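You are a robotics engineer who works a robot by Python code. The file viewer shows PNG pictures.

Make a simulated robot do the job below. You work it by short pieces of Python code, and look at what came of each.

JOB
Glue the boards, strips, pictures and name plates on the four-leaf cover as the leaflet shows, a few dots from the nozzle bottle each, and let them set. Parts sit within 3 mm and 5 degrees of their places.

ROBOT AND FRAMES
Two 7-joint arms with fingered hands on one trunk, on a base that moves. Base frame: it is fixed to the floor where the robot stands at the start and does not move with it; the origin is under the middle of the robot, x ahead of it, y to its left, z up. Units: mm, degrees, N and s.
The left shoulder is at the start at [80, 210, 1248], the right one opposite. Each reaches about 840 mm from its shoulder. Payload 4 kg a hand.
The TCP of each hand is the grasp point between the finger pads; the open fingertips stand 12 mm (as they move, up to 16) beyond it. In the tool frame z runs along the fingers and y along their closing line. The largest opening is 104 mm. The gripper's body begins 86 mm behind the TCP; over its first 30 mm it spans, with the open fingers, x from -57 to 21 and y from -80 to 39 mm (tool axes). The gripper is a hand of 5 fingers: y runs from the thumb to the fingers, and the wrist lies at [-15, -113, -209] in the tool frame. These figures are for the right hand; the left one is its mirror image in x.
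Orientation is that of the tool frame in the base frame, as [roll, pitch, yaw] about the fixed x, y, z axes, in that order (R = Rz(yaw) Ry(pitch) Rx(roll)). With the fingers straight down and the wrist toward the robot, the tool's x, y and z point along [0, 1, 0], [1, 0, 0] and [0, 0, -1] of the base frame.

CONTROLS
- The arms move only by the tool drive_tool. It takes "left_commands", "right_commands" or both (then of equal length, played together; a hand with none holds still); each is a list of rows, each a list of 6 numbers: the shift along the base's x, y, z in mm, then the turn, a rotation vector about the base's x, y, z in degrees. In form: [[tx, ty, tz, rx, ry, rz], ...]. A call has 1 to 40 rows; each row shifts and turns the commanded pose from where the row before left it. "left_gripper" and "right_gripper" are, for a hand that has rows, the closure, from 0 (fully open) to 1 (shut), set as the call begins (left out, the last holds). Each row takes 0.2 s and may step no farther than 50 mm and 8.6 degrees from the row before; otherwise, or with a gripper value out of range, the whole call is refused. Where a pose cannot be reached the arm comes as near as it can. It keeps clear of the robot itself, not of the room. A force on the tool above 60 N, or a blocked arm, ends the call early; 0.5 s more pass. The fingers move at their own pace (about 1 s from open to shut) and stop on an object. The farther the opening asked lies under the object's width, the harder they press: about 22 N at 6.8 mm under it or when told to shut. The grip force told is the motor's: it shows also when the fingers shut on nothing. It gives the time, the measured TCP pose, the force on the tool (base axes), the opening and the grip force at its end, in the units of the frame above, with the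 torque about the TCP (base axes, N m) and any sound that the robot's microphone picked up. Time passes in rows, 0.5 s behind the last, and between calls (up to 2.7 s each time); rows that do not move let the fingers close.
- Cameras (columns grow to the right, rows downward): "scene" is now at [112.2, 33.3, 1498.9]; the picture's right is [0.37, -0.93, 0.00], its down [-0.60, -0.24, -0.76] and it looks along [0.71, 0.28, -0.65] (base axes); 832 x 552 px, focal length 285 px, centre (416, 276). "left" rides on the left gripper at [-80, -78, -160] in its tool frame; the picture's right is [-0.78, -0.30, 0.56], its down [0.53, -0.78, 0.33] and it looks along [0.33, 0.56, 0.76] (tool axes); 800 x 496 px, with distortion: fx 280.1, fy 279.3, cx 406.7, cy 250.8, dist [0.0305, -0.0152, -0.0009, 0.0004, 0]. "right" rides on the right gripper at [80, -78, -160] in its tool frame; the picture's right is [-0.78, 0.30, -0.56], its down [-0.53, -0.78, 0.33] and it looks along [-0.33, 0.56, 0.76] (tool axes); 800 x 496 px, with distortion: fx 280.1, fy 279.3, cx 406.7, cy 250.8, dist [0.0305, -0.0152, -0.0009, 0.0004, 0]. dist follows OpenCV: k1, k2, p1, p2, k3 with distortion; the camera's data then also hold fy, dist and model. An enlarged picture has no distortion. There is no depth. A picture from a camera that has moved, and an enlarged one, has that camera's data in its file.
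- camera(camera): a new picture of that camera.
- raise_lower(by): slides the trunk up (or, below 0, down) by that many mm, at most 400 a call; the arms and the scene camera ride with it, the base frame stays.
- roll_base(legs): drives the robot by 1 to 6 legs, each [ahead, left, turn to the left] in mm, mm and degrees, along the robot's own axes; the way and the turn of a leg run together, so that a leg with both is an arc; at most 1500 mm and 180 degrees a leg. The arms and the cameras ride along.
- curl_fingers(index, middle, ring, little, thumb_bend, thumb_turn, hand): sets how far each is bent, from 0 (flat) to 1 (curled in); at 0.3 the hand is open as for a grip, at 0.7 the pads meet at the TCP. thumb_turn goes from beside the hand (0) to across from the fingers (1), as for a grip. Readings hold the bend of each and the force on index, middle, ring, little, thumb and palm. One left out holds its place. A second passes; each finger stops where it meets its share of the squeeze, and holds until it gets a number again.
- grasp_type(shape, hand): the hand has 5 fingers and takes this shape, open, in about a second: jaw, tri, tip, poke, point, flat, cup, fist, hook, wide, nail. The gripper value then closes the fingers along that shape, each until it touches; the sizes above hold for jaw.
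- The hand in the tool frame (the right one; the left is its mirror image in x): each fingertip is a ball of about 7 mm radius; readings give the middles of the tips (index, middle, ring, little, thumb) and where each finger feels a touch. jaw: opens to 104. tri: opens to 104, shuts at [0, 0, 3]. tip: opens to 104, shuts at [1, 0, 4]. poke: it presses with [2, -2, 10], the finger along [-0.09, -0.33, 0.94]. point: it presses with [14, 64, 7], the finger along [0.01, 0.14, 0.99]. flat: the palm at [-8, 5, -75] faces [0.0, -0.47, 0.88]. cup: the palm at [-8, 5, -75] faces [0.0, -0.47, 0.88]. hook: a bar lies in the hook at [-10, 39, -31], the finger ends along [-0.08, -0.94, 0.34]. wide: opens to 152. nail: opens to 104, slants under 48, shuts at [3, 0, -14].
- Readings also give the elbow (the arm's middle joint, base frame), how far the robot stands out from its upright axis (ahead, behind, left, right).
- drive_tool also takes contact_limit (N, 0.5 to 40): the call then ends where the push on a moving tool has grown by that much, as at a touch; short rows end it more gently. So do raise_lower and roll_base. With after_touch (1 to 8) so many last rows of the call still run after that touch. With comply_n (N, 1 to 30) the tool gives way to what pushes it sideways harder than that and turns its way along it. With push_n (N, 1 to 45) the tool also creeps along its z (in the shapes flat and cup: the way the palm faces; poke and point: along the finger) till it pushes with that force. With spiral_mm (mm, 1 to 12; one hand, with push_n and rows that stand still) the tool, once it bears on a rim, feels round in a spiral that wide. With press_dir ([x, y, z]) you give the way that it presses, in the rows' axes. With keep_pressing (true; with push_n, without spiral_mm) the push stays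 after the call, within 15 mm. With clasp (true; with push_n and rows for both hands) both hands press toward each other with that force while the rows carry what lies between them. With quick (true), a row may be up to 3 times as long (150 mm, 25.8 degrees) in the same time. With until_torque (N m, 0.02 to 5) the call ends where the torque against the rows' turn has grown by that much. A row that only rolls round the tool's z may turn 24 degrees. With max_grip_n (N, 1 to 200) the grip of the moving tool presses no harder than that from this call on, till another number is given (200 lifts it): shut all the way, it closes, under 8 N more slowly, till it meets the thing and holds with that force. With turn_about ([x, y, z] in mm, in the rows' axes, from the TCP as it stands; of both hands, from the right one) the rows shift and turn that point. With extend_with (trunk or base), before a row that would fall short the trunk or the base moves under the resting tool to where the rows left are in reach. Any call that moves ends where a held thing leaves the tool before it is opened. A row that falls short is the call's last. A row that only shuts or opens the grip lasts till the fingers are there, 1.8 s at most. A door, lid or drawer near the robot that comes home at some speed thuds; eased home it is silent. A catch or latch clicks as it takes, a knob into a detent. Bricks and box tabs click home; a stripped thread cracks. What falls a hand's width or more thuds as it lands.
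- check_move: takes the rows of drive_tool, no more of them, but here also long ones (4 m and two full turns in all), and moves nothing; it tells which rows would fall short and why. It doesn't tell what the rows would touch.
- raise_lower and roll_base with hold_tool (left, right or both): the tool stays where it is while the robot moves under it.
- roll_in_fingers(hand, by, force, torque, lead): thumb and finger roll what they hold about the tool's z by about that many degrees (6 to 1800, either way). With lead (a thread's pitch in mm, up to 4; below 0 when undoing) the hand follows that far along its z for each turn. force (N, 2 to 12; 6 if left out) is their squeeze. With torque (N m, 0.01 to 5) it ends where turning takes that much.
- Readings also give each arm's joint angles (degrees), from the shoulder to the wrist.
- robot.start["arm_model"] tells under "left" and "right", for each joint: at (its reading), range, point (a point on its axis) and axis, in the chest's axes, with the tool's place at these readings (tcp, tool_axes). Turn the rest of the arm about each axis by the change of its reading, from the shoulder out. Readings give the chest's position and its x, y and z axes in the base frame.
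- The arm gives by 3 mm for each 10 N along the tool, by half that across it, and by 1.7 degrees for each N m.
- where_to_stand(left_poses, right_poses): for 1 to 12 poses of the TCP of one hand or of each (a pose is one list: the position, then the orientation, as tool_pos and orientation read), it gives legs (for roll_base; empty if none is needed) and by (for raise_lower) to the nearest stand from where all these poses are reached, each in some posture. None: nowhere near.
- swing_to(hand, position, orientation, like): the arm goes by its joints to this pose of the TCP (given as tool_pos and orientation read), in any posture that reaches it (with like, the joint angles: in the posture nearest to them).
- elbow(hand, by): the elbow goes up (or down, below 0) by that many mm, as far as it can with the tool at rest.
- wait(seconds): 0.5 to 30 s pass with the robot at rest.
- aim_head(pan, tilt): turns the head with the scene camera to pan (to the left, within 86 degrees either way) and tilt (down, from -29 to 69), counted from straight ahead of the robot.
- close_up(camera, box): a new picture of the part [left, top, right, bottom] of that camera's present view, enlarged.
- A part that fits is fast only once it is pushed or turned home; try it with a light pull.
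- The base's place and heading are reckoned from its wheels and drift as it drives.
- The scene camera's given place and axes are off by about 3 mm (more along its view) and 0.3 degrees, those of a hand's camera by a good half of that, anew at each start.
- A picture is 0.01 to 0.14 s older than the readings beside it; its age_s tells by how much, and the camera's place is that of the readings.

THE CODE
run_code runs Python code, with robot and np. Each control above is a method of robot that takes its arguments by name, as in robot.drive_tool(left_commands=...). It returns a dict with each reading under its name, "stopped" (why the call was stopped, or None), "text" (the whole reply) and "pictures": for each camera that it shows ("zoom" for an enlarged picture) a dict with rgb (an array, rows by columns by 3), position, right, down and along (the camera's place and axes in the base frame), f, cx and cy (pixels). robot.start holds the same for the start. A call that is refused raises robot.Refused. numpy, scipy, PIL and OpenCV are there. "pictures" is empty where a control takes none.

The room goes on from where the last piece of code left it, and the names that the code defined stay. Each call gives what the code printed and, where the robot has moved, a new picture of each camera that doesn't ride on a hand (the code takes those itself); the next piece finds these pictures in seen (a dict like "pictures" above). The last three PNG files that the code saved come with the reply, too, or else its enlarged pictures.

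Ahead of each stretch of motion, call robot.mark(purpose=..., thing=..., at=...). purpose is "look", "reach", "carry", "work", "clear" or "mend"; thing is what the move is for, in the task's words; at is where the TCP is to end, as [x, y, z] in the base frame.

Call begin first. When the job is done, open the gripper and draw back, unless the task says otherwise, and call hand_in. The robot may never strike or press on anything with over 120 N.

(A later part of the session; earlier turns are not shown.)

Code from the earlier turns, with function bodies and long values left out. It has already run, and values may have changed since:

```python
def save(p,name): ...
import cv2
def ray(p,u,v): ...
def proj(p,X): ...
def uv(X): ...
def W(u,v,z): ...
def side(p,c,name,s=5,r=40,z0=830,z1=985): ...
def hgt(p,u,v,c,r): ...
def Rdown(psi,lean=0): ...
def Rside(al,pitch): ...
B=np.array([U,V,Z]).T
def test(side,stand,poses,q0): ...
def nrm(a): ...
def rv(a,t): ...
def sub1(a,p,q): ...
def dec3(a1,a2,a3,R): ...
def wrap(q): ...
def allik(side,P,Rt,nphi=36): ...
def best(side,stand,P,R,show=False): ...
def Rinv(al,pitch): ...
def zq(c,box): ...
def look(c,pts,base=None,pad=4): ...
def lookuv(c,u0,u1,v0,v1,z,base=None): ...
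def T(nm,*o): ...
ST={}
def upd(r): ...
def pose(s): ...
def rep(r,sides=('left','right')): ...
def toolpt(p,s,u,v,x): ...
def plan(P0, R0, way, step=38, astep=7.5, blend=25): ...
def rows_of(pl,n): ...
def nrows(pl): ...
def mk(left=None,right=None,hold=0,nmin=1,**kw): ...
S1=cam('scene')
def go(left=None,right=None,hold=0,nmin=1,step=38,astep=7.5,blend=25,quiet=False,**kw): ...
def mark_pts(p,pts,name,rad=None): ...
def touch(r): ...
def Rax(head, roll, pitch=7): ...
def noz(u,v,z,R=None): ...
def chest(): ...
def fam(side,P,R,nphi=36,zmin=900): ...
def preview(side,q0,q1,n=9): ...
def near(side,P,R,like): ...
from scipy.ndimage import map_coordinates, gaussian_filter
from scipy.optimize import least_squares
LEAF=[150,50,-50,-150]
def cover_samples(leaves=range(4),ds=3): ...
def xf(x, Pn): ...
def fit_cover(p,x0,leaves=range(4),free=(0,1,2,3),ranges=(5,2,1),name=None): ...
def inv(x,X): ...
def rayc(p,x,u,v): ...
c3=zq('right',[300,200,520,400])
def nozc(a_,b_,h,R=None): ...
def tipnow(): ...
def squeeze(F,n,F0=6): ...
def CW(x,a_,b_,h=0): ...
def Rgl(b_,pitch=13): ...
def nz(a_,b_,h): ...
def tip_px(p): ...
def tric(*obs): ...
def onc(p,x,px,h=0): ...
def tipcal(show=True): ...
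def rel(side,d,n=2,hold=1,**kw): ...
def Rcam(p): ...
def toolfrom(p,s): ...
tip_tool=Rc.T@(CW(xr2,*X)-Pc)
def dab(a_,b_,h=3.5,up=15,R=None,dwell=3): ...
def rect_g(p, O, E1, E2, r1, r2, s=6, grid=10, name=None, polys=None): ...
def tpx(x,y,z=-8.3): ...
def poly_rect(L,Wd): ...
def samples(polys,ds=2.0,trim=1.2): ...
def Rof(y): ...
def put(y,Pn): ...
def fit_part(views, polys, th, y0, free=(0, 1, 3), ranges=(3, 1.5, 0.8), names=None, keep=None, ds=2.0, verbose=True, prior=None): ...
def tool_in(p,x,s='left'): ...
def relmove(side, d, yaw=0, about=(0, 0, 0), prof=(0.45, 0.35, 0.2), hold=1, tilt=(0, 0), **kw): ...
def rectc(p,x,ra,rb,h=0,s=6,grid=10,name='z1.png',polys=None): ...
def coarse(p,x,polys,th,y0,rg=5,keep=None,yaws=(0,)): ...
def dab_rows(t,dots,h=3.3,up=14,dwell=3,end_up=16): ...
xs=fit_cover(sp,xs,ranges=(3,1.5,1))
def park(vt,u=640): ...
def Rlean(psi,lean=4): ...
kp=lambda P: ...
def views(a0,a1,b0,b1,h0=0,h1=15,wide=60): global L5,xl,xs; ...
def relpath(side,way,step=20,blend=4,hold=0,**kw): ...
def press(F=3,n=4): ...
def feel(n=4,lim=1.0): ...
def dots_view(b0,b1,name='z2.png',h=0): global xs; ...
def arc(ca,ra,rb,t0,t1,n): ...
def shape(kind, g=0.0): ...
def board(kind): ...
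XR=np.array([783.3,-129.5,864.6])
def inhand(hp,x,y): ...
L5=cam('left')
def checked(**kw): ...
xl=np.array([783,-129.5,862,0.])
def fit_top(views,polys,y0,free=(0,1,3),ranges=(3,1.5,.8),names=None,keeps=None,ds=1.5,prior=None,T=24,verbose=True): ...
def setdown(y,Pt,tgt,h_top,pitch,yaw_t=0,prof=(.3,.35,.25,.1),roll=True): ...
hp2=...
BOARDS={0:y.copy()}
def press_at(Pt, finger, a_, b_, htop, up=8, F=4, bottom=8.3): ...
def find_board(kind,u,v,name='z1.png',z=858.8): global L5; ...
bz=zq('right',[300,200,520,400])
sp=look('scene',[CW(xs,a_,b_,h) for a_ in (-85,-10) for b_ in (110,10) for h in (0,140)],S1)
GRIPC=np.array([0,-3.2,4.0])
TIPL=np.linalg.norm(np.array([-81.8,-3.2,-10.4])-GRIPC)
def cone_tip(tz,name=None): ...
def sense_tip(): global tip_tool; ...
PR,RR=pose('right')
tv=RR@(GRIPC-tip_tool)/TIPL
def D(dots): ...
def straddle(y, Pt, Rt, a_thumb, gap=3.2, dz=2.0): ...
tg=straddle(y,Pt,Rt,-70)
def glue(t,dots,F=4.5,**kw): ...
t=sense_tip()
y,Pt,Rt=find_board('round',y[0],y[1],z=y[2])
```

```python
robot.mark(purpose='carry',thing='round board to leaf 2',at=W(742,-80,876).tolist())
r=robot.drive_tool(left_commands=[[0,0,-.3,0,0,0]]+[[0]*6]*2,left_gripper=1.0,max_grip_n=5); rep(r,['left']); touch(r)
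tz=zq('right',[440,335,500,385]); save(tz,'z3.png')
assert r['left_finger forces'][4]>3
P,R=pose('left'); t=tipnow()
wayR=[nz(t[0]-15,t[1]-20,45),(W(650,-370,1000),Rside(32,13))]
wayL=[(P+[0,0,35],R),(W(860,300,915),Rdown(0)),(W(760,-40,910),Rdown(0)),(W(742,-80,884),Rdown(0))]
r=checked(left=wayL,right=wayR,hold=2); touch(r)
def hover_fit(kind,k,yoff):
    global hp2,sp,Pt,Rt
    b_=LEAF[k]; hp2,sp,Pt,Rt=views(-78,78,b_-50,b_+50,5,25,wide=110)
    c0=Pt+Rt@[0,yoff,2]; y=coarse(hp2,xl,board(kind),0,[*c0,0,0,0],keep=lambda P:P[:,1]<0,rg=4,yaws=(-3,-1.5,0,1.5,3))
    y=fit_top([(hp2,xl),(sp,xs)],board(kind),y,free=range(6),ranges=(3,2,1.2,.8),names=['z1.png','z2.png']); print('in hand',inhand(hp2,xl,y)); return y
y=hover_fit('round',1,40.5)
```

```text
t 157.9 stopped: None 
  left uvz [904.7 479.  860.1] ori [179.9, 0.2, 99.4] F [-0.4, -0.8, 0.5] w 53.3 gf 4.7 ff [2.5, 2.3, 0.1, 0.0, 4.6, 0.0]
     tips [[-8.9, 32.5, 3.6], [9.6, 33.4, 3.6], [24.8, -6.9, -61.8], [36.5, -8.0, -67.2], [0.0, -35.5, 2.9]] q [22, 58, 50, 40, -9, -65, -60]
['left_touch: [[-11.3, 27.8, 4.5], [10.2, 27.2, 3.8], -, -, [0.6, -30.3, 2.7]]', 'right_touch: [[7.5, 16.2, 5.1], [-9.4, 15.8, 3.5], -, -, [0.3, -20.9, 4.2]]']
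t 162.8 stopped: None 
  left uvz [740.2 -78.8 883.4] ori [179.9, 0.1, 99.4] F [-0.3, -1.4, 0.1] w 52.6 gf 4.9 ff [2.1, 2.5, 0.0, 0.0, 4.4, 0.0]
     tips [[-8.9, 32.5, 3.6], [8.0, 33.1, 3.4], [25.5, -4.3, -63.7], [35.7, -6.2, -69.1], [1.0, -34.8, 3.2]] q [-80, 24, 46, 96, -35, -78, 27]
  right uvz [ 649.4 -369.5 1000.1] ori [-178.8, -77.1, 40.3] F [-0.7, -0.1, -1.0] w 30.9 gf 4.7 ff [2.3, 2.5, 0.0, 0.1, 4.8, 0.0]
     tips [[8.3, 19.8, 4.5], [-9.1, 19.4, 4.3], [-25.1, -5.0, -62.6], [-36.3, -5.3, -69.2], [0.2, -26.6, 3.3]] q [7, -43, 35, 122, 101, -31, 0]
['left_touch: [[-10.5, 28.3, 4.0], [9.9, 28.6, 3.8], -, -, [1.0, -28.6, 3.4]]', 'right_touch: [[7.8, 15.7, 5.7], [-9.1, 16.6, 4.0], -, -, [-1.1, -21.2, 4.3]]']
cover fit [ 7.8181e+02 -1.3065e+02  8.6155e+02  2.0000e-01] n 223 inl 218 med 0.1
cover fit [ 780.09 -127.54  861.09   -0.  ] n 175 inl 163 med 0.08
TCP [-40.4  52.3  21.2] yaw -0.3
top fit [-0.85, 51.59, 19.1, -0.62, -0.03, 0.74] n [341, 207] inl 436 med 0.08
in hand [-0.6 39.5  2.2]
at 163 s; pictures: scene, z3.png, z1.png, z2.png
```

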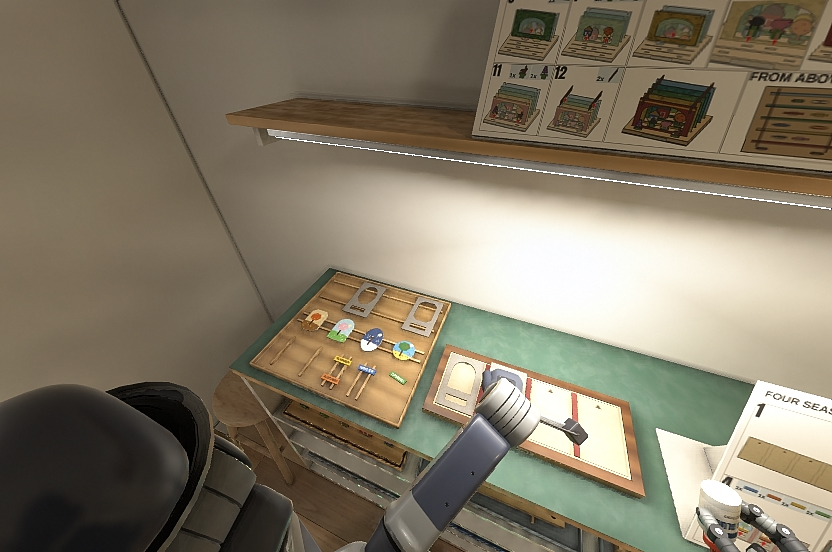

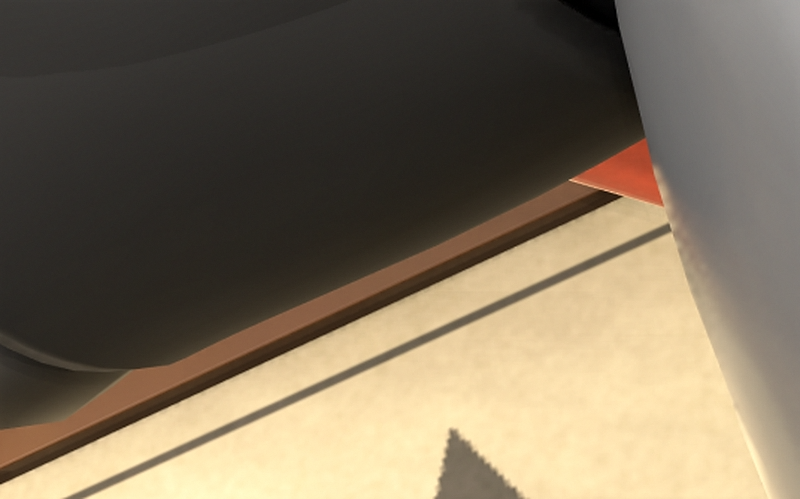

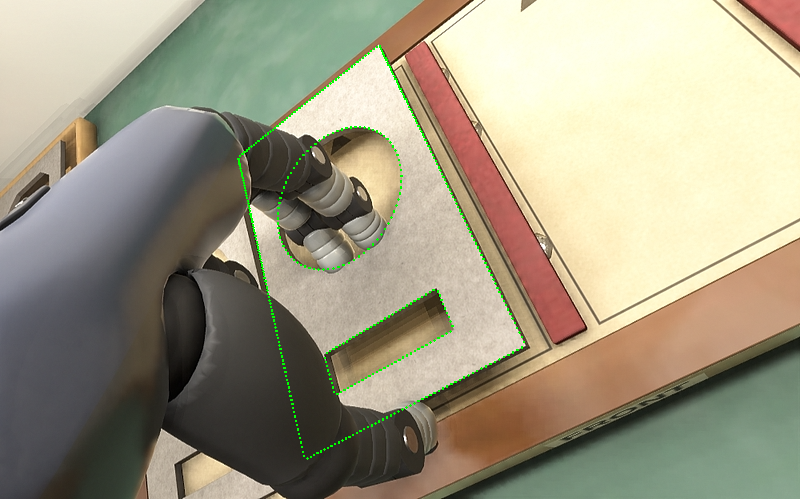

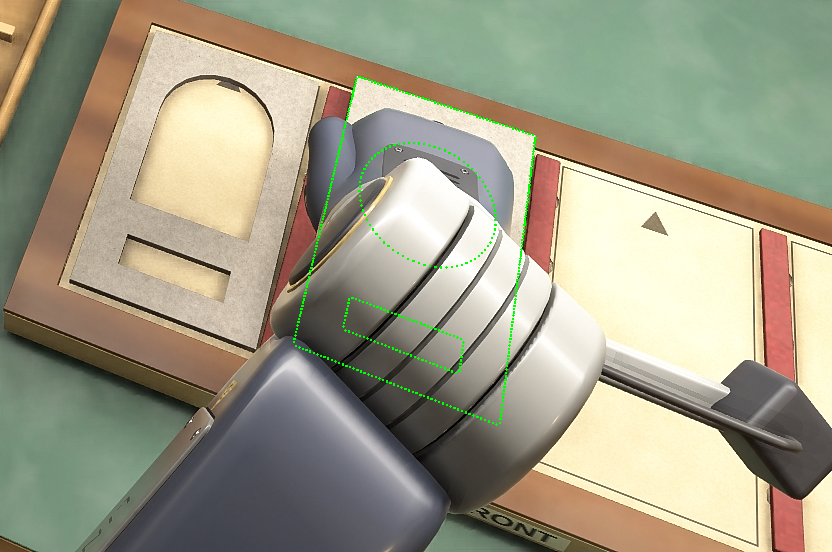

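```python
def refit(kind,k,y0,names=('z1.png',)):
    global hp2,sp,Pt,Rt
    b_=LEAF[k]; hp2,sp,Pt,Rt=views(-78,78,b_-50,b_+50,0,15,wide=110)
    return fit_top([(hp2,xl),(sp,xs)],board(kind),y0,free=range(6),ranges=(2.5,1.5,1,.8),names=list(names))
def place_board(kind,k,y,tgt,yaw_t,c_open,pitch=3.5,hfin=8.7):
    r=setdown(y,Pt,tgt,11.0,pitch,yaw_t,prof=(.35,.4,.25),roll=abs(y[4])>1.5)
    y=refit(kind,k,[*tgt,11,yaw_t,0,pitch])
    r=setdown(y,Pt,tgt,hfin,y[5],yaw_t,prof=(.6,.4),roll=False); print(r['left_wrist_force'],r['left_finger forces'])
    y=refit(kind,k,[*tgt,hfin,yaw_t,y[4],y[5]])
    if not(abs(y[0]-tgt[0])<1.2 and abs(y[1]-tgt[1])<.9 and abs(y[3]-yaw_t)<.6): print('NOT RELEASED'); return y,False
    r=robot.drive_tool(left_commands=[[0]*6]*2,left_gripper=c_open); upd(r)
    return refit(kind,k,[y[0],y[1],3.2,y[3],0,0],('z1.png','z2.png')),True
y,ok=place_board('round',1,y,(0,49.8),-0.4,0.385)
```

```text
cover fit [ 7.8220e+02 -1.3064e+02  8.6262e+02  2.5000e-01] n 202 inl 197 med 0.09
cover fit [ 7.7996e+02 -1.2742e+02  8.6129e+02 -1.0000e-02] n 159 inl 156 med 0.08
TCP [-38.6  49.1  15.8] yaw -0.3
top fit [0.71, 48.85, 11.8, 0.12, 0.63, 3.8] n [335, 205] inl 424 med 0.08
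[-0.8, -0.1, 0.0] [2.8, 2.7, 0.1, 0.0, 4.7, 0.0]
cover fit [ 7.8340e+02 -1.2992e+02  8.6316e+02  1.9000e-01] n 192 inl 186 med 0.08
cover fit [ 7.8033e+02 -1.2718e+02  8.6114e+02 -3.0000e-02] n 167 inl 160 med 0.07
TCP [-39.1  50.8  12.4] yaw -0.8
top fit [0.3, 50.34, 8.28, -0.31, 0.9, 3.54] n [334, 197] inl 390 med 0.09
cover fit [ 7.8137e+02 -1.3011e+02  8.6260e+02  2.0000e-01] n 216 inl 198 med 0.09
cover fit [ 7.8033e+02 -1.2719e+02  8.6138e+02 -3.0000e-02] n 170 inl 159 med 0.07
TCP [-39.7  50.7  12.5] yaw -0.8
top fit [-0.39, 50.37, 2.94, -0.51, -0.09, -0.5] n [345, 174] inl 355 med 0.1
at 166 s; pictures: scene, z1.png, z2.png
```

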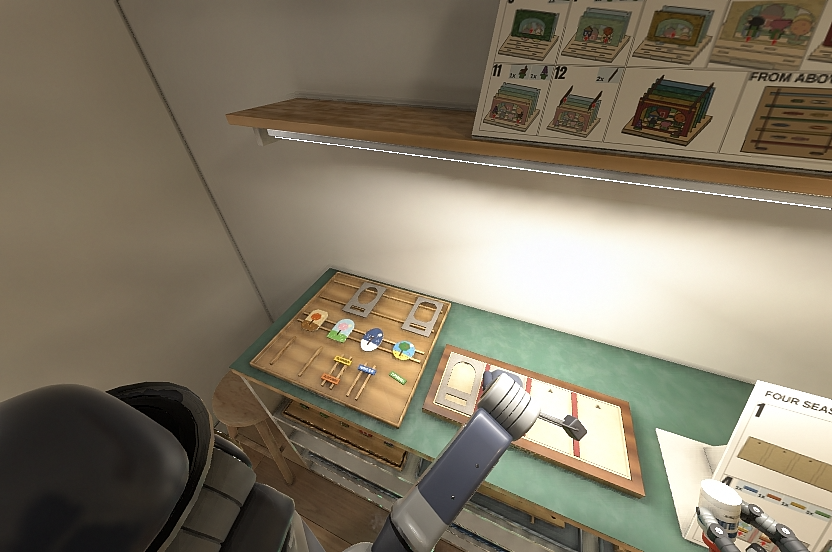

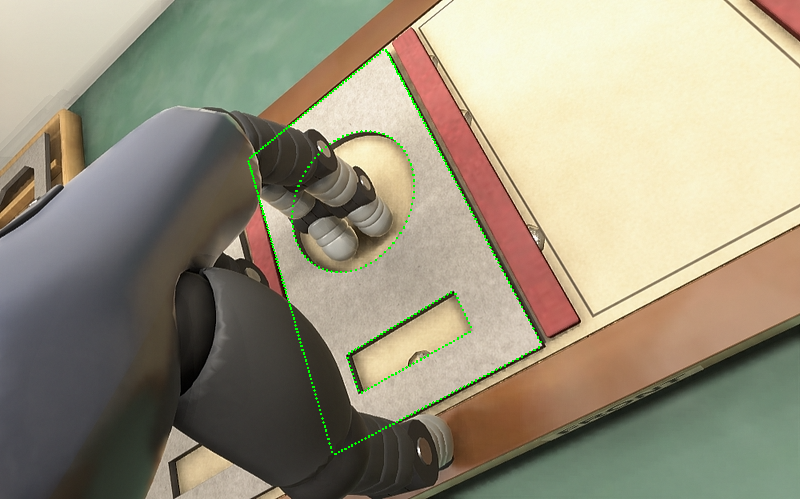

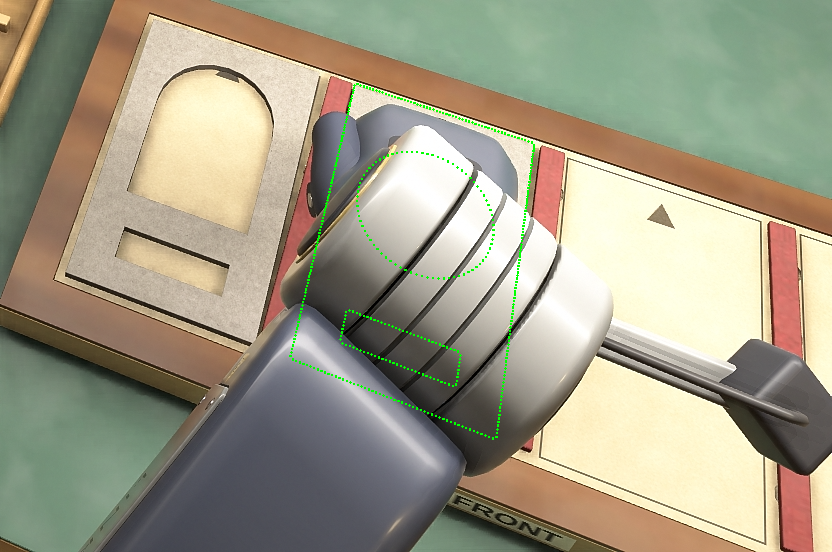

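```python
BOARDS[1]=y.copy()
tip_tool=np.array([-80.0,-1.5,-18.5])
robot.mark(purpose='work',thing='round board, press onto the glue',at=W(790,-80,877).tolist())
press_at(Pt,4,-32,50,3.0,up=10)
robot.mark(purpose='reach',thing='octagon board; bottle to leaf 3',at=W(904,180,861).tolist())
P,R=pose('left')
wayL=[(P+B@[10,0,35],R),(W(895,150,915),Rdown(0)),(W(904,180,886),Rdown(0))]
wayR=[(W(700,-300,1000),Rside(45,13)),nz(45,-85,45),nz(56,-79,18)]
r=checked(left=wayL,right=wayR,left_gripper=0.47,hold=2)
def scene_tip(name='z2.png'):
    global tip_tool,xs
    t0=tipnow(); sp=look('scene',[CW(xs,t0[0]+a_,t0[1]+b_,t0[2]+h) for a_ in (-14,14) for b_ in (-14,14) for h in (-12,25)],S1)
    im=gaussian_filter(np.asarray(sp['rgb']).astype(float),(1.5,1.5,0)); red=(im[...,0]>1.9*im[...,1])&(im[...,0]>70)&(im[...,1]>1.3*im[...,2])
    P,R=pose('right'); gc=B.T@(P+R@GRIPC)-XR; q=proj(sp,[CW(xs,*t0),CW(xs,*gc)]); d=nrm(q[0]-q[1]); mm=sp['f']/((CW(xs,*t0)-sp['position'])@sp['along'])
    n,lab,stt,cen=cv2.connectedComponentsWithStats(cv2.morphologyEx(red.astype(np.uint8),cv2.MORPH_OPEN,np.ones((5,5))))
    k=1+stt[1:,4].argmax(); xy=np.argwhere(lab==k)[:,::-1]+.5; s=xy@d; c=xy[s>s.max()-2.2*mm].mean(0); c=c+d*(s.max()-1.5*mm-c@d)
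    o,dd=rayc(sp,xs,*c); oo=o-gc; bq=oo@dd; t=o+dd*(-bq+np.sqrt(bq*bq-oo@oo+TIPL**2))
    new=R.T@(B@(t+XR)-P); mark_pts(sp,[CW(xs,*t),CW(xs,t[0],t[1],0)],name); print('scene tip',t.round(1),'model',t0,'tool',new.round(1)); return t,new
t,new=scene_tip()
y,Pt,Rt=find_board('oct',951,180.3)
```

```text
press [792.4 -82.4 877.5] [-0.7, 0.4, 4.4] [0.0, 4.5, 0.0, 0.0, 0.1, 0.1] None t 168.6
t 171.9 stopped: None 
  left uvz [902.6 179.8 883.2] ori [-179.8, -0.3, 99.4] F [-1.0, -0.1, 0.6] w 54.8 gf 0.1 ff [0.1, 0.0, 0.0, 0.1, 0.0, 0.1]
     tips [[-8.3, 34.9, 4.2], [8.9, 34.0, 4.0], [25.0, -7.0, -56.2], [37.1, -8.5, -62.3], [0.8, -35.5, 2.7]] q [-29, 40, 52, 79, -16, -70, -25]
  right uvz [ 862.9 -181.5  956.4] ori [-179.0, -77.0, 60.6] F [0.3, 0.3, -1.3] w 30.3 gf 4.6 ff [2.7, 2.1, 0.0, 0.0, 4.8, 0.0]
     tips [[8.6, 20.1, 4.1], [-9.1, 19.4, 4.3], [-25.1, -5.0, -62.6], [-36.3, -5.3, -69.2], [0.2, -26.6, 3.3]] q [-14, -3, 20, 97, 54, -24, 28]
scene tip [ 50.3 -79.6  20.4] model [ 56.1 -79.3  18. ] tool [-78.6  -5.9 -22.8]
top fit [951.4, 180.81, 857.57, -0.05, 0.0, 0.0] n [415] inl 387 med 0.08
TCP [904.4 181.  883.1]
at 172 s; pictures: scene, z2.png, z1.png
```

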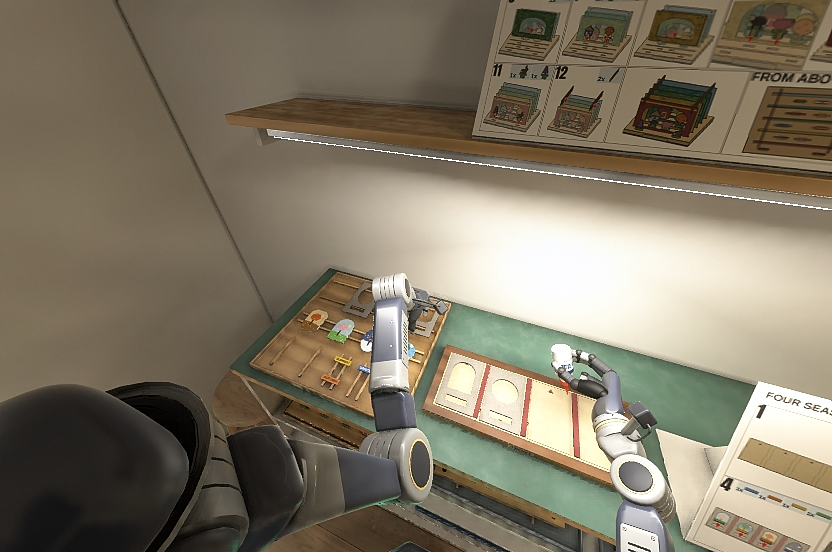

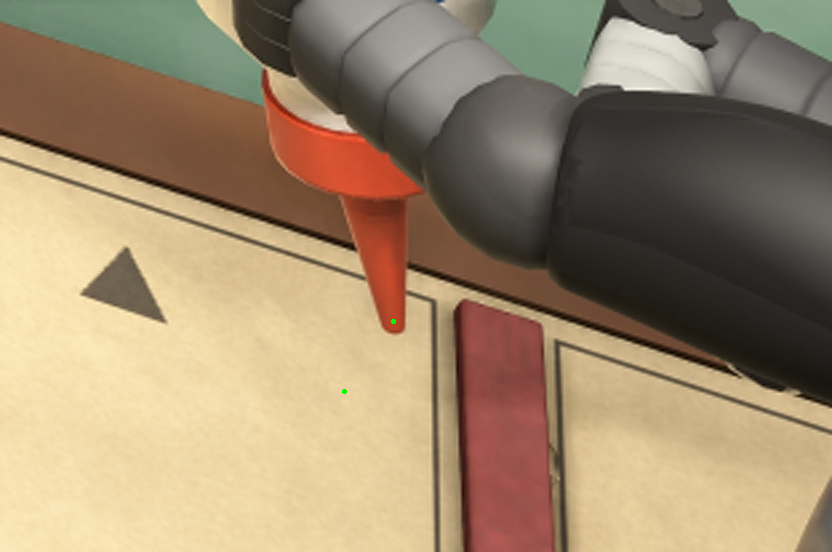

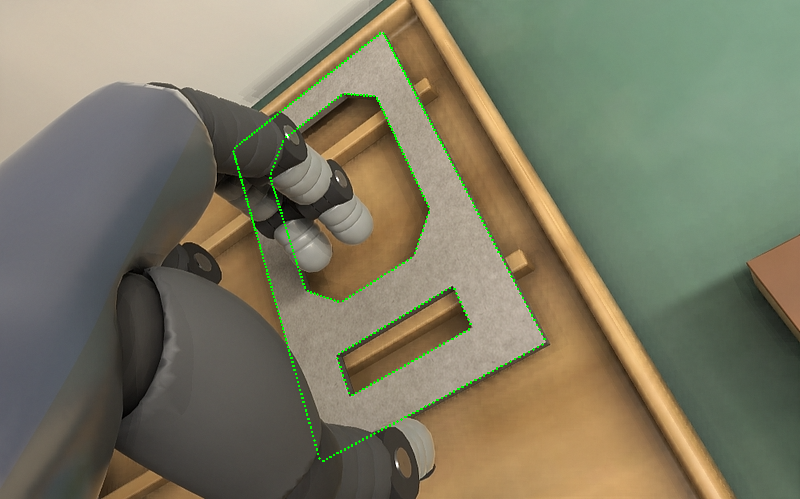

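```python
tip_tool=new
def D(dots,h=3.3):
    P,R=pose('right'); ax=B.T@R@(tip_tool-GRIPC); o=-ax[:2]/abs(ax[2])*h*.8
    return [(a_+o[0],b_+o[1]) for a_,b_ in dots]
tg=straddle(y,Pt,Rt,-70,dz=1.9); print(tg)
robot.mark(purpose='work',thing='glue dots for the octagon board',at=nz(-63,-50,16)[0].tolist())
r=glue(t,D([(58,-81),(58,-19),(-63,-50)]))
dots_view(-110,10)
y,Pt,Rt=find_board('oct',y[0],y[1],z=y[2]); print([(Pt+Rt@np.array(ST['left_fingertips'][i])-y[:3]).round(1) for i in (0,1,4)])
bz=zq('right',[300,200,520,400]); save(bz,'z3.png')
```

```text
[905.40642845 181.01307521 859.47259716]
t 178.5 stopped: None 
  right grip [2.7, 2.0, 0.1, 0.0, 4.7, 0.0]
cover fit [ 7.8016e+02 -1.2728e+02  8.6108e+02  7.0000e-02] n 234 inl 220 med 0.08
top fit [952.32, 180.9, 857.27, 0.1, 0.0, 0.0] n [392] inl 384 med 0.07
TCP [905.6 180.8 859.4]
[array([-11.9,  -8.5,  -2.2]), array([-12.8,   8.7,  -2. ]), array([-82.3,   0.7,  -0.5])]
at 179 s; pictures: scene, z2.png, z1.png, z3.png
```

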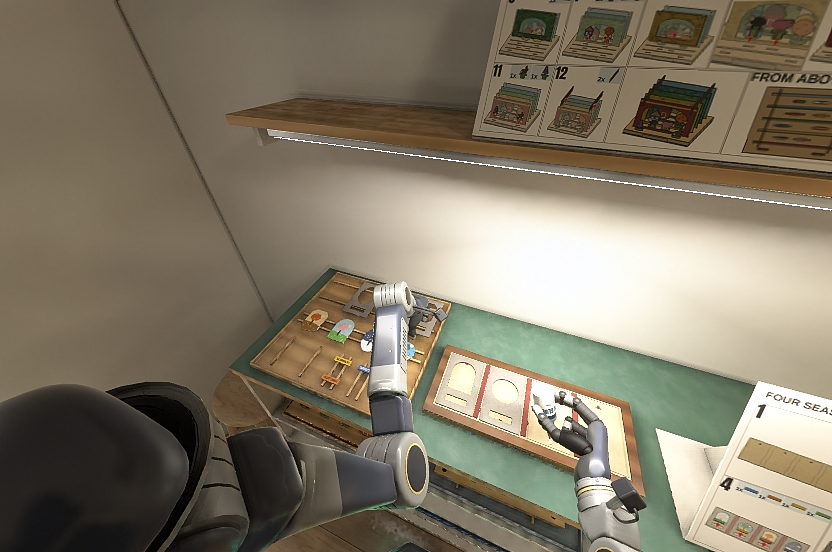

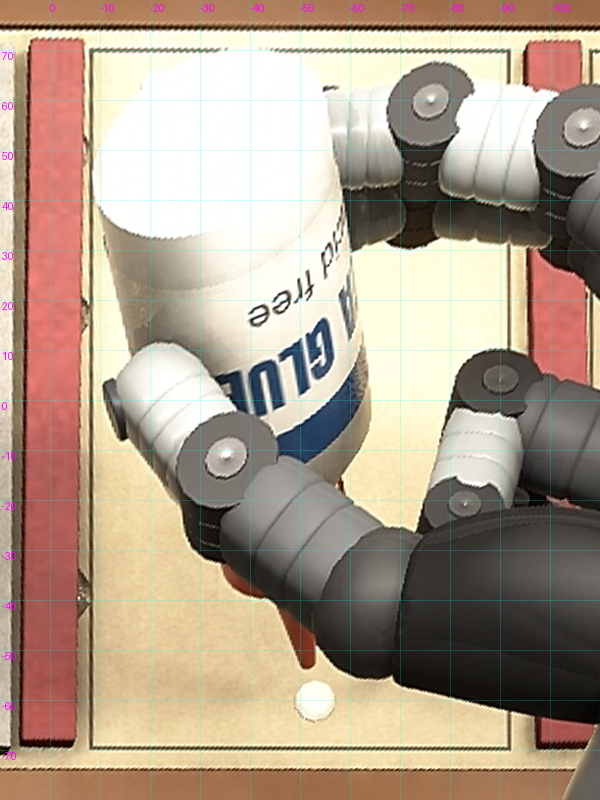

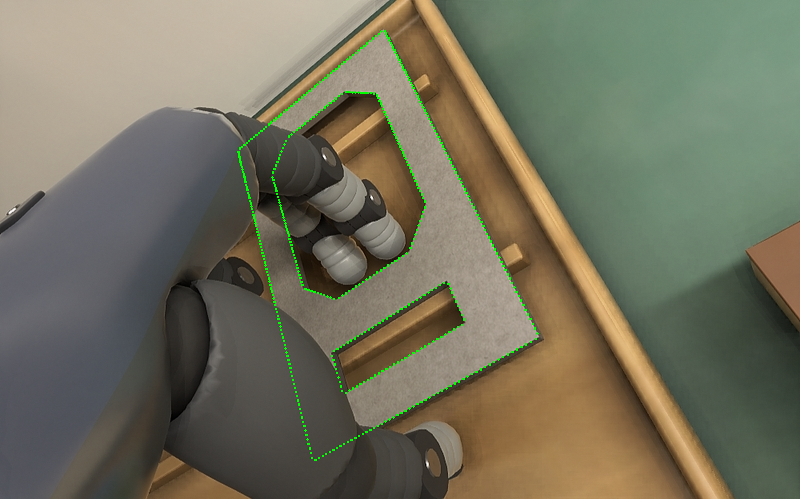

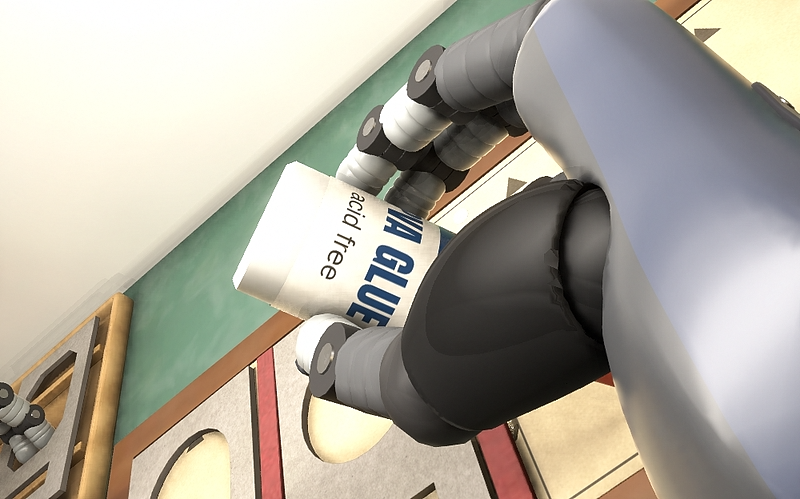

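```python
def grip_and_clear(wayR,lift=35,dz=0,nclose=7):
    cr=mk(right=wayR)['right_commands']; up=[[0,0,lift*k,0,0,0] for k in (.12,.25,.3,.22,.11)]
    cl=[[0,0,dz,0,0,0]]+[[0]*6]*(nclose-1)+up; n=max(len(cl),len(cr))
    cr=mk(right=wayR,nmin=n)['right_commands']; cl=[cl[0]]+[[0]*6]*(n-len(cl))+cl[1:]
    tx=robot.check_move(left_commands=cl,right_commands=cr)['text'].split('\n')[0]
    if 'every row' not in tx: raise RuntimeError(tx)
    r=robot.drive_tool(left_commands=cl,right_commands=cr,left_gripper=1.0); rep(r,['left']); touch(r); return r
t2,new2=scene_tip('z3.png')
robot.mark(purpose='carry',thing='octagon board to leaf 3; bottle withdraws',at=W(738,-180,876).tolist())
t=tipnow()
r=grip_and_clear([nz(t[0]-10,t[1]-20,40),(W(660,-340,1000),Rside(36,13)),(W(630,-460,1003),Rside(24,13))])
dots_view(-110,10);
```

```text
scene tip [-58.5 -48.   13.3] model [-62.8 -49.3  15.4] tool [-79.9  -3.3 -18.7]
t 182.0 stopped: None 
  left uvz [903.8 178.4 895.2] ori [-179.7, -0.3, 99.4] F [-0.8, -0.5, -0.4] w 40.9 gf 5.3 ff [2.8, 2.7, 0.0, 0.0, 5.2, 0.0]
     tips [[-8.6, 26.7, 4.3], [8.3, 27.3, 4.3], [25.0, -5.5, -63.5], [36.9, -6.2, -69.6], [0.4, -29.5, 2.9]] q [-29, 40, 51, 79, -17, -71, -25]
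['left_touch: [[-8.5, 21.4, 4.1], [8.9, 21.4, 3.9], -, -, [-0.2, -25.4, 3.1]]', 'right_touch: [[8.9, 15.8, 4.9], [-10.0, 16.7, 4.5], -, -, [0.1, -21.5, 2.6]]']
cover fit [ 7.8013e+02 -1.2715e+02  8.6121e+02  6.0000e-02] n 312 inl 295 med 0.07
at 182 s; pictures: scene, z3.png, z2.png
```

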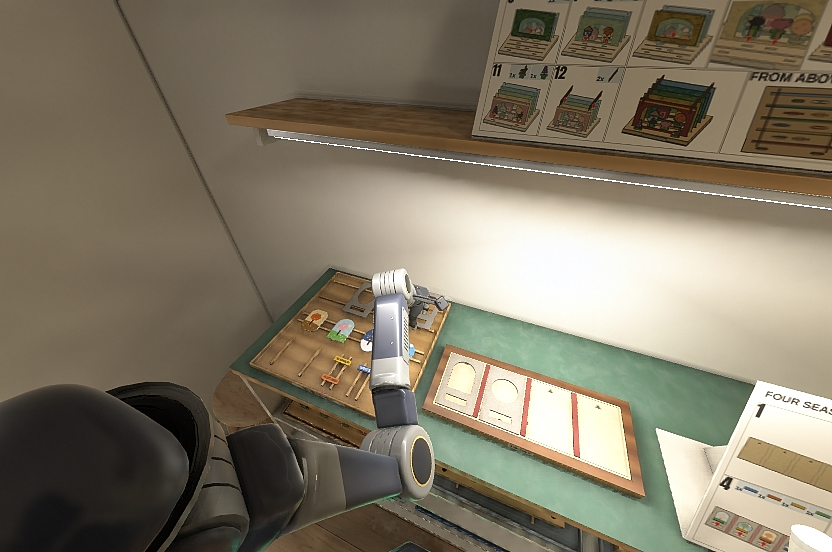

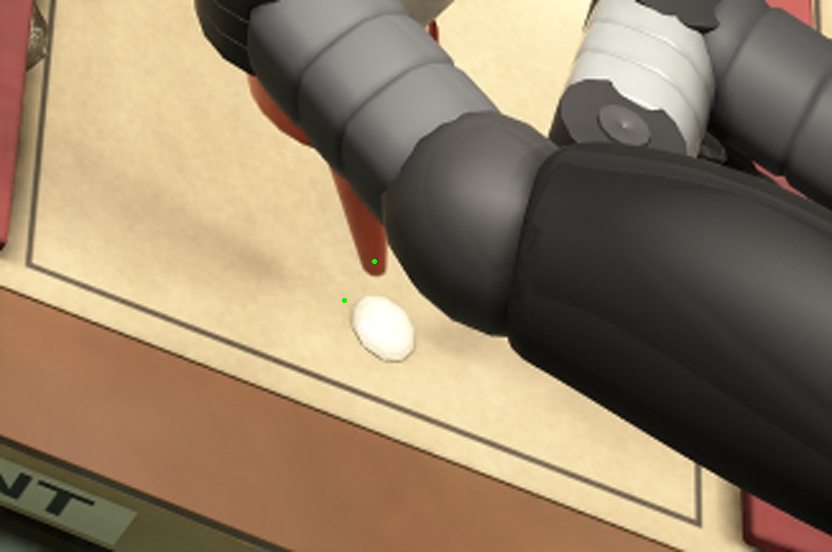

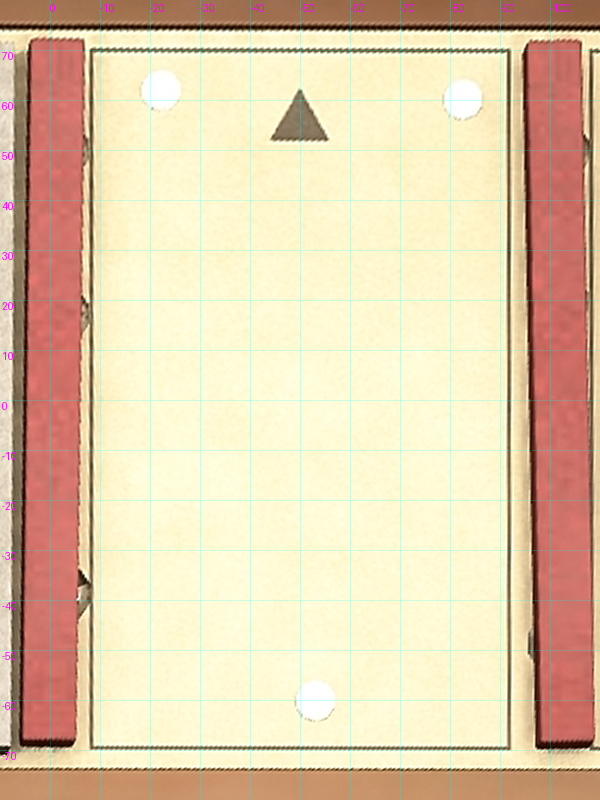

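```python
wayL=[(W(870,120,912),Rdown(0)),(W(755,-150,908),Rdown(0)),(W(737.5,-180.5,884),Rdown(0))]
r=checked(left=wayL,hold=2); touch(r)
y=hover_fit('oct',2,44.8)
```

```text
t 185.7 stopped: None 
  left uvz [ 739.1 -177.2  884.5] ori [179.9, 0.2, 99.5] F [0.3, 0.6, 0.7] w 40.9 gf 4.7 ff [2.7, 2.4, 0.1, 0.0, 5.1, 0.0]
     tips [[-8.6, 26.7, 4.3], [8.3, 27.3, 4.3], [24.4, -5.1, -64.1], [36.9, -6.2, -69.6], [-0.9, -29.5, 2.7]] q [-80, 36, 41, 78, -46, -76, 38]
['left_touch: [[-9.1, 22.2, 4.4], [9.3, 20.8, 3.2], -, -, [-1.1, -25.8, 2.6]]', 'right_touch: [[8.3, 15.7, 5.1], [-7.6, 17.5, 3.3], -, -, [0.3, -21.2, 3.1]]']
cover fit [ 7.8183e+02 -1.2987e+02  8.6187e+02  1.8000e-01] n 208 inl 184 med 0.07
cover fit [ 7.8014e+02 -1.2726e+02  8.6124e+02  8.0000e-02] n 144 inl 126 med 0.1
TCP [-43.3 -46.9  22.2] yaw -0.3
top fit [0.71, -47.28, 20.81, 0.25, -1.72, -0.0] n [397, 275] inl 576 med 0.08
in hand [-0.1 44.   1.4]
at 186 s; pictures: scene, z1.png, z2.png
```

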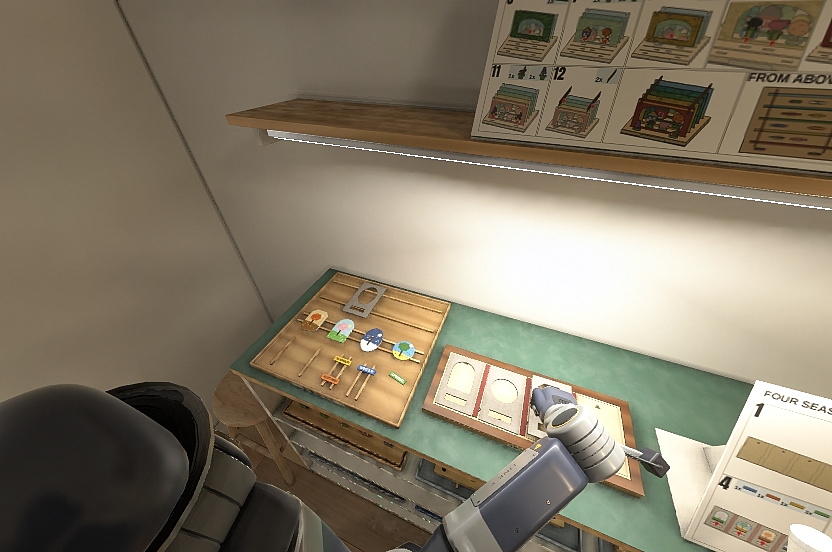

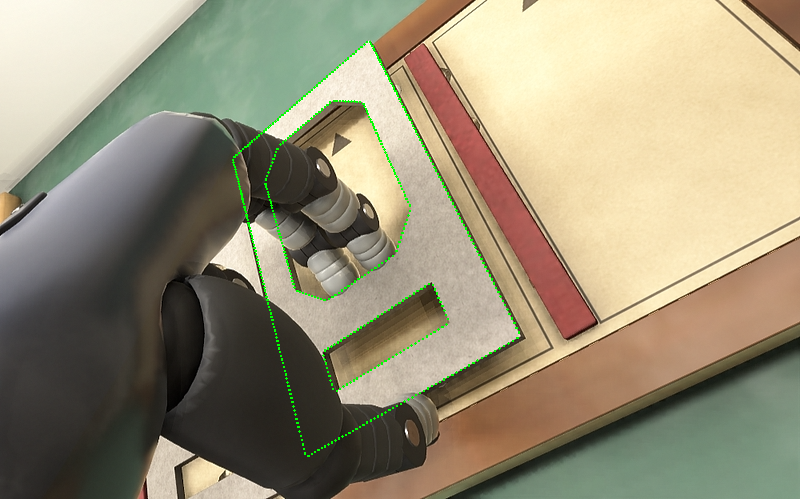

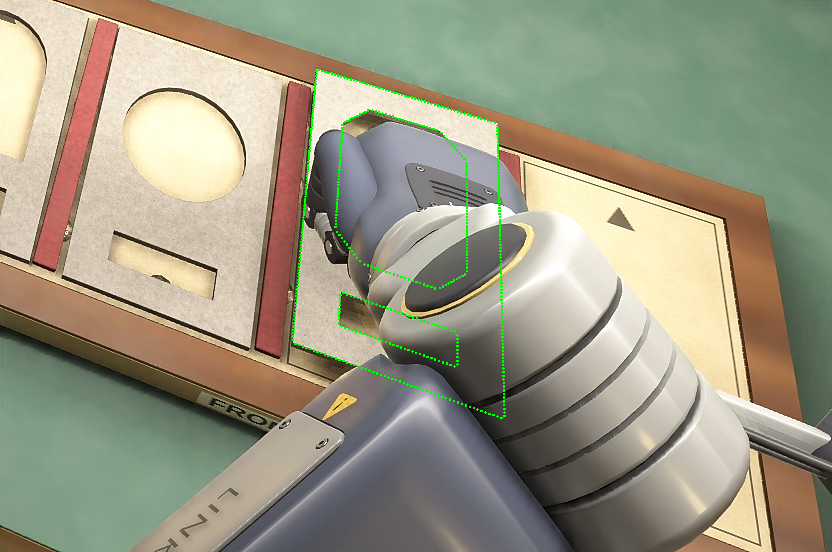

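```python
y,ok=place_board('oct',2,y,(0.3,-50.1),0.0,0.47,hfin=8.6)
```

```text
cover fit [ 7.8310e+02 -1.3008e+02  8.6191e+02  2.9000e-01] n 157 inl 148 med 0.09
cover fit [ 7.8017e+02 -1.2735e+02  8.6091e+02  8.0000e-02] n 118 inl 107 med 0.11
TCP [-43.7 -50.2  14.5] yaw -0.4
top fit [0.04, -50.61, 10.28, 0.22, -0.04, 3.86] n [387, 275] inl 543 med 0.09
[-0.3, 1.1, 0.3] [3.4, 2.4, 0.0, 0.0, 5.1, 0.1]
cover fit [ 7.8173e+02 -1.3055e+02  8.6156e+02  2.7000e-01] n 156 inl 132 med 0.08
cover fit [ 7.8004e+02 -1.2722e+02  8.6121e+02  7.0000e-02] n 131 inl 113 med 0.12
TCP [-43.3 -50.   12.5] yaw -0.9
top fit [0.51, -50.74, 8.52, -0.28, -0.04, 3.61] n [383, 274] inl 491 med 0.1
cover fit [ 7.8155e+02 -1.2997e+02  8.6248e+02  3.2000e-01] n 179 inl 144 med 0.1
cover fit [ 7.8002e+02 -1.2716e+02  8.6123e+02  9.0000e-02] n 136 inl 115 med 0.09
TCP [-43.9 -50.   12.9] yaw -0.9
top fit [-1.02, -51.02, 4.12, -0.58, -0.65, -0.05] n [384, 252] inl 475 med 0.1
at 189 s; pictures: scene, z1.png, z2.png
```

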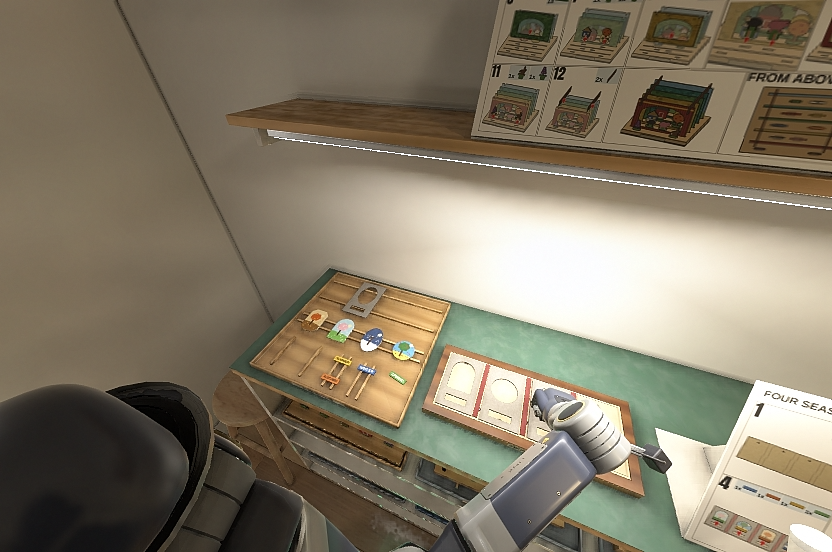

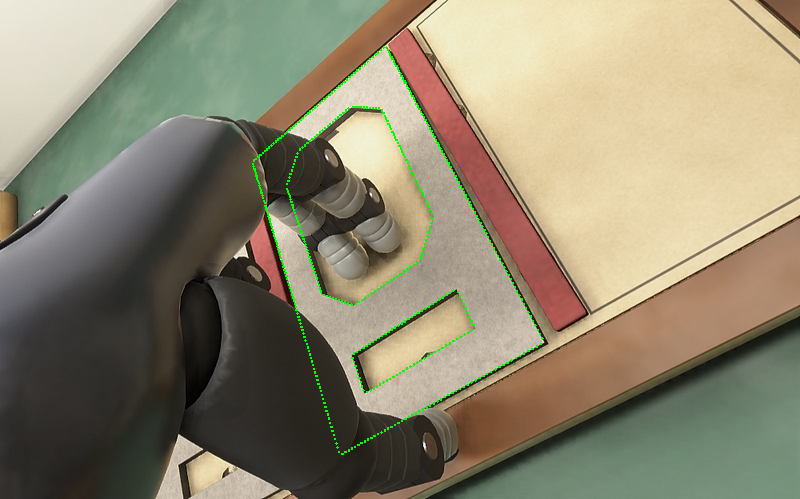

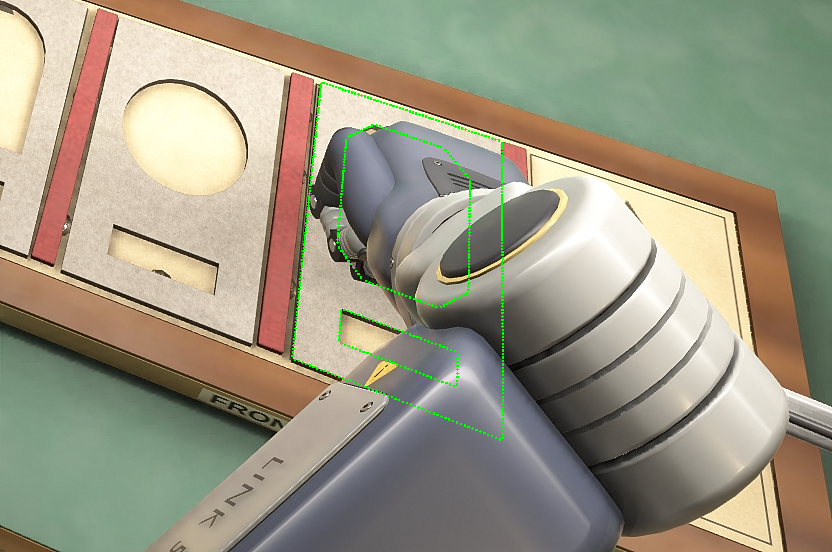

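```python
d=look('left',[CW(xl,a_,b_,0) for a_ in (35,78) for b_ in (-75,-112)],L5); save(d,'z1.png'); rectc(d,xl,(35,78),(-112,-75),3,14,5,'z2.png')
y1=fit_top([(hp2,xl)],board('oct'),y,free=range(6),ranges=(1.2,.8))
y1=fit_top([(hp2,xl)],board('oct'),[y[0],y[1],3,y[3],0,0],free=(0,1,3),ranges=(1.5,1,.8))
y2=fit_top([(sp,xs)],board('oct'),[y[0],y[1],3,y[3],0,0],free=(0,1,3),ranges=(1.5,1,.8))
```

```text
top fit [-1.02, -51.05, 4.18, -0.65, -0.69, -0.09] n [384] inl 320 med 0.08
top fit [-0.59, -50.63, 3.0, -0.63, 0.0, 0.0] n [387] inl 289 med 0.1
top fit [-0.53, -51.14, 3.0, -0.47, 0.0, 0.0] n [247] inl 161 med 0.15
at 189 s; pictures: z1.png, z2.png
```

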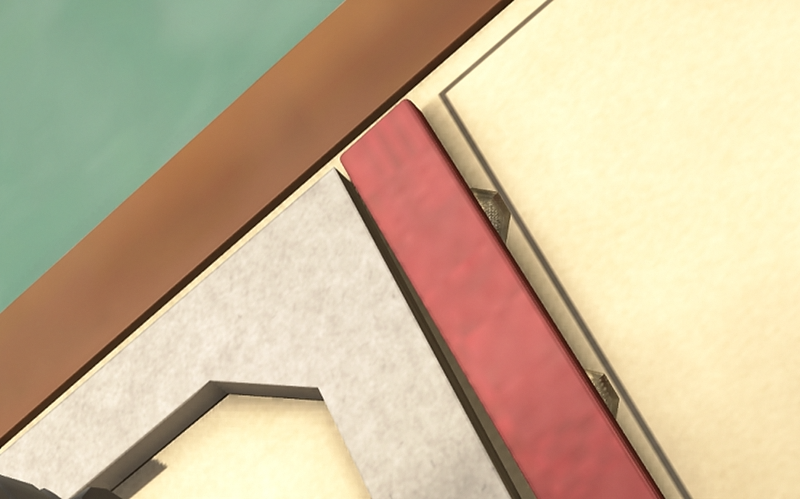

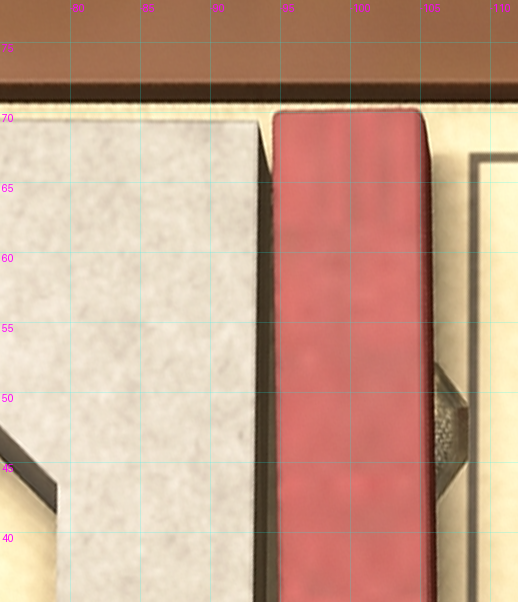

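```python
BOARDS[2]=np.array([-0.55,-50.85,3,-0.55,0,0])
tip_tool=np.array([-80.0,-1.5,-19.0])
def Rgl(b_,pitch=8): return Rside(np.interp(b_,[-190,0,190],[36,56,70]),pitch)
robot.mark(purpose='work',thing='octagon board, press onto the glue',at=W(786,-180,877).tolist())
press_at(Pt,4,-32,-50.8,3.0,up=10)
robot.mark(purpose='reach',thing='oval board; bottle to leaf 4',at=W(903,378,861).tolist())
P,R=pose('left')
wayL=[(P+B@[10,0,35],R),(W(860,100,925),Rdown(0)),(W(902,355,912),Rdown(0)),(W(903,377.5,886),Rdown(0))]
wayR=[(W(660,-340,1003),Rside(34,11)),nz(30,-125,50),nz(56,-119,20)]
r=checked(left=wayL,right=wayR,left_gripper=0.465,hold=2)
t,new=scene_tip()
y,Pt,Rt=find_board('oval',948.5,377.5)
fr=zq('right',[250,150,620,496]); save(fr,'z3.png')
```

```text
press [ 785.2 -181.7  876.3] [0.1, -0.4, 3.4] [0.0, 0.0, 0.1, 0.0, 3.4, 0.0] None t 191.6
t 196.6 stopped: None 
  left uvz [902.7 378.7 886.2] ori [179.6, 0.1, 99.3] F [0.1, -0.1, 0.2] w 56.4 gf 0.2 ff [0.1, 0.0, 0.0, 0.1, 0.1, 0.0]
     tips [[-9.4, 35.2, 4.9], [9.1, 34.4, 4.4], [25.5, -7.2, -56.0], [36.6, -8.4, -62.1], [0.6, -35.4, 3.5]] q [2, 49, 52, 64, -8, -72, -51]
  right uvz [ 860.9 -226.9  959.5] ori [179.4, -82.2, 53.7] F [1.1, 0.7, -1.4] w 31.3 gf 4.3 ff [1.6, 3.0, 0.0, 0.0, 4.8, 0.0]
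     tips [[8.6, 20.1, 4.1], [-8.4, 19.7, 3.8], [-25.1, -5.0, -62.6], [-36.3, -5.3, -69.2], [0.5, -27.4, 3.2]] q [-69, -16, 63, 96, 14, -5, 85]
scene tip [  45.4 -119.1   22.9] model [  55.2 -116.9   18.2] tool [-76.5  -6.6 -28.2]
top fit [947.5, 377.1, 858.37, 0.07, 0.0, 0.0] n [362] inl 339 med 0.09
TCP [902.7 378.9 885.3]
at 197 s; pictures: scene, z2.png, z1.png, z3.png
```

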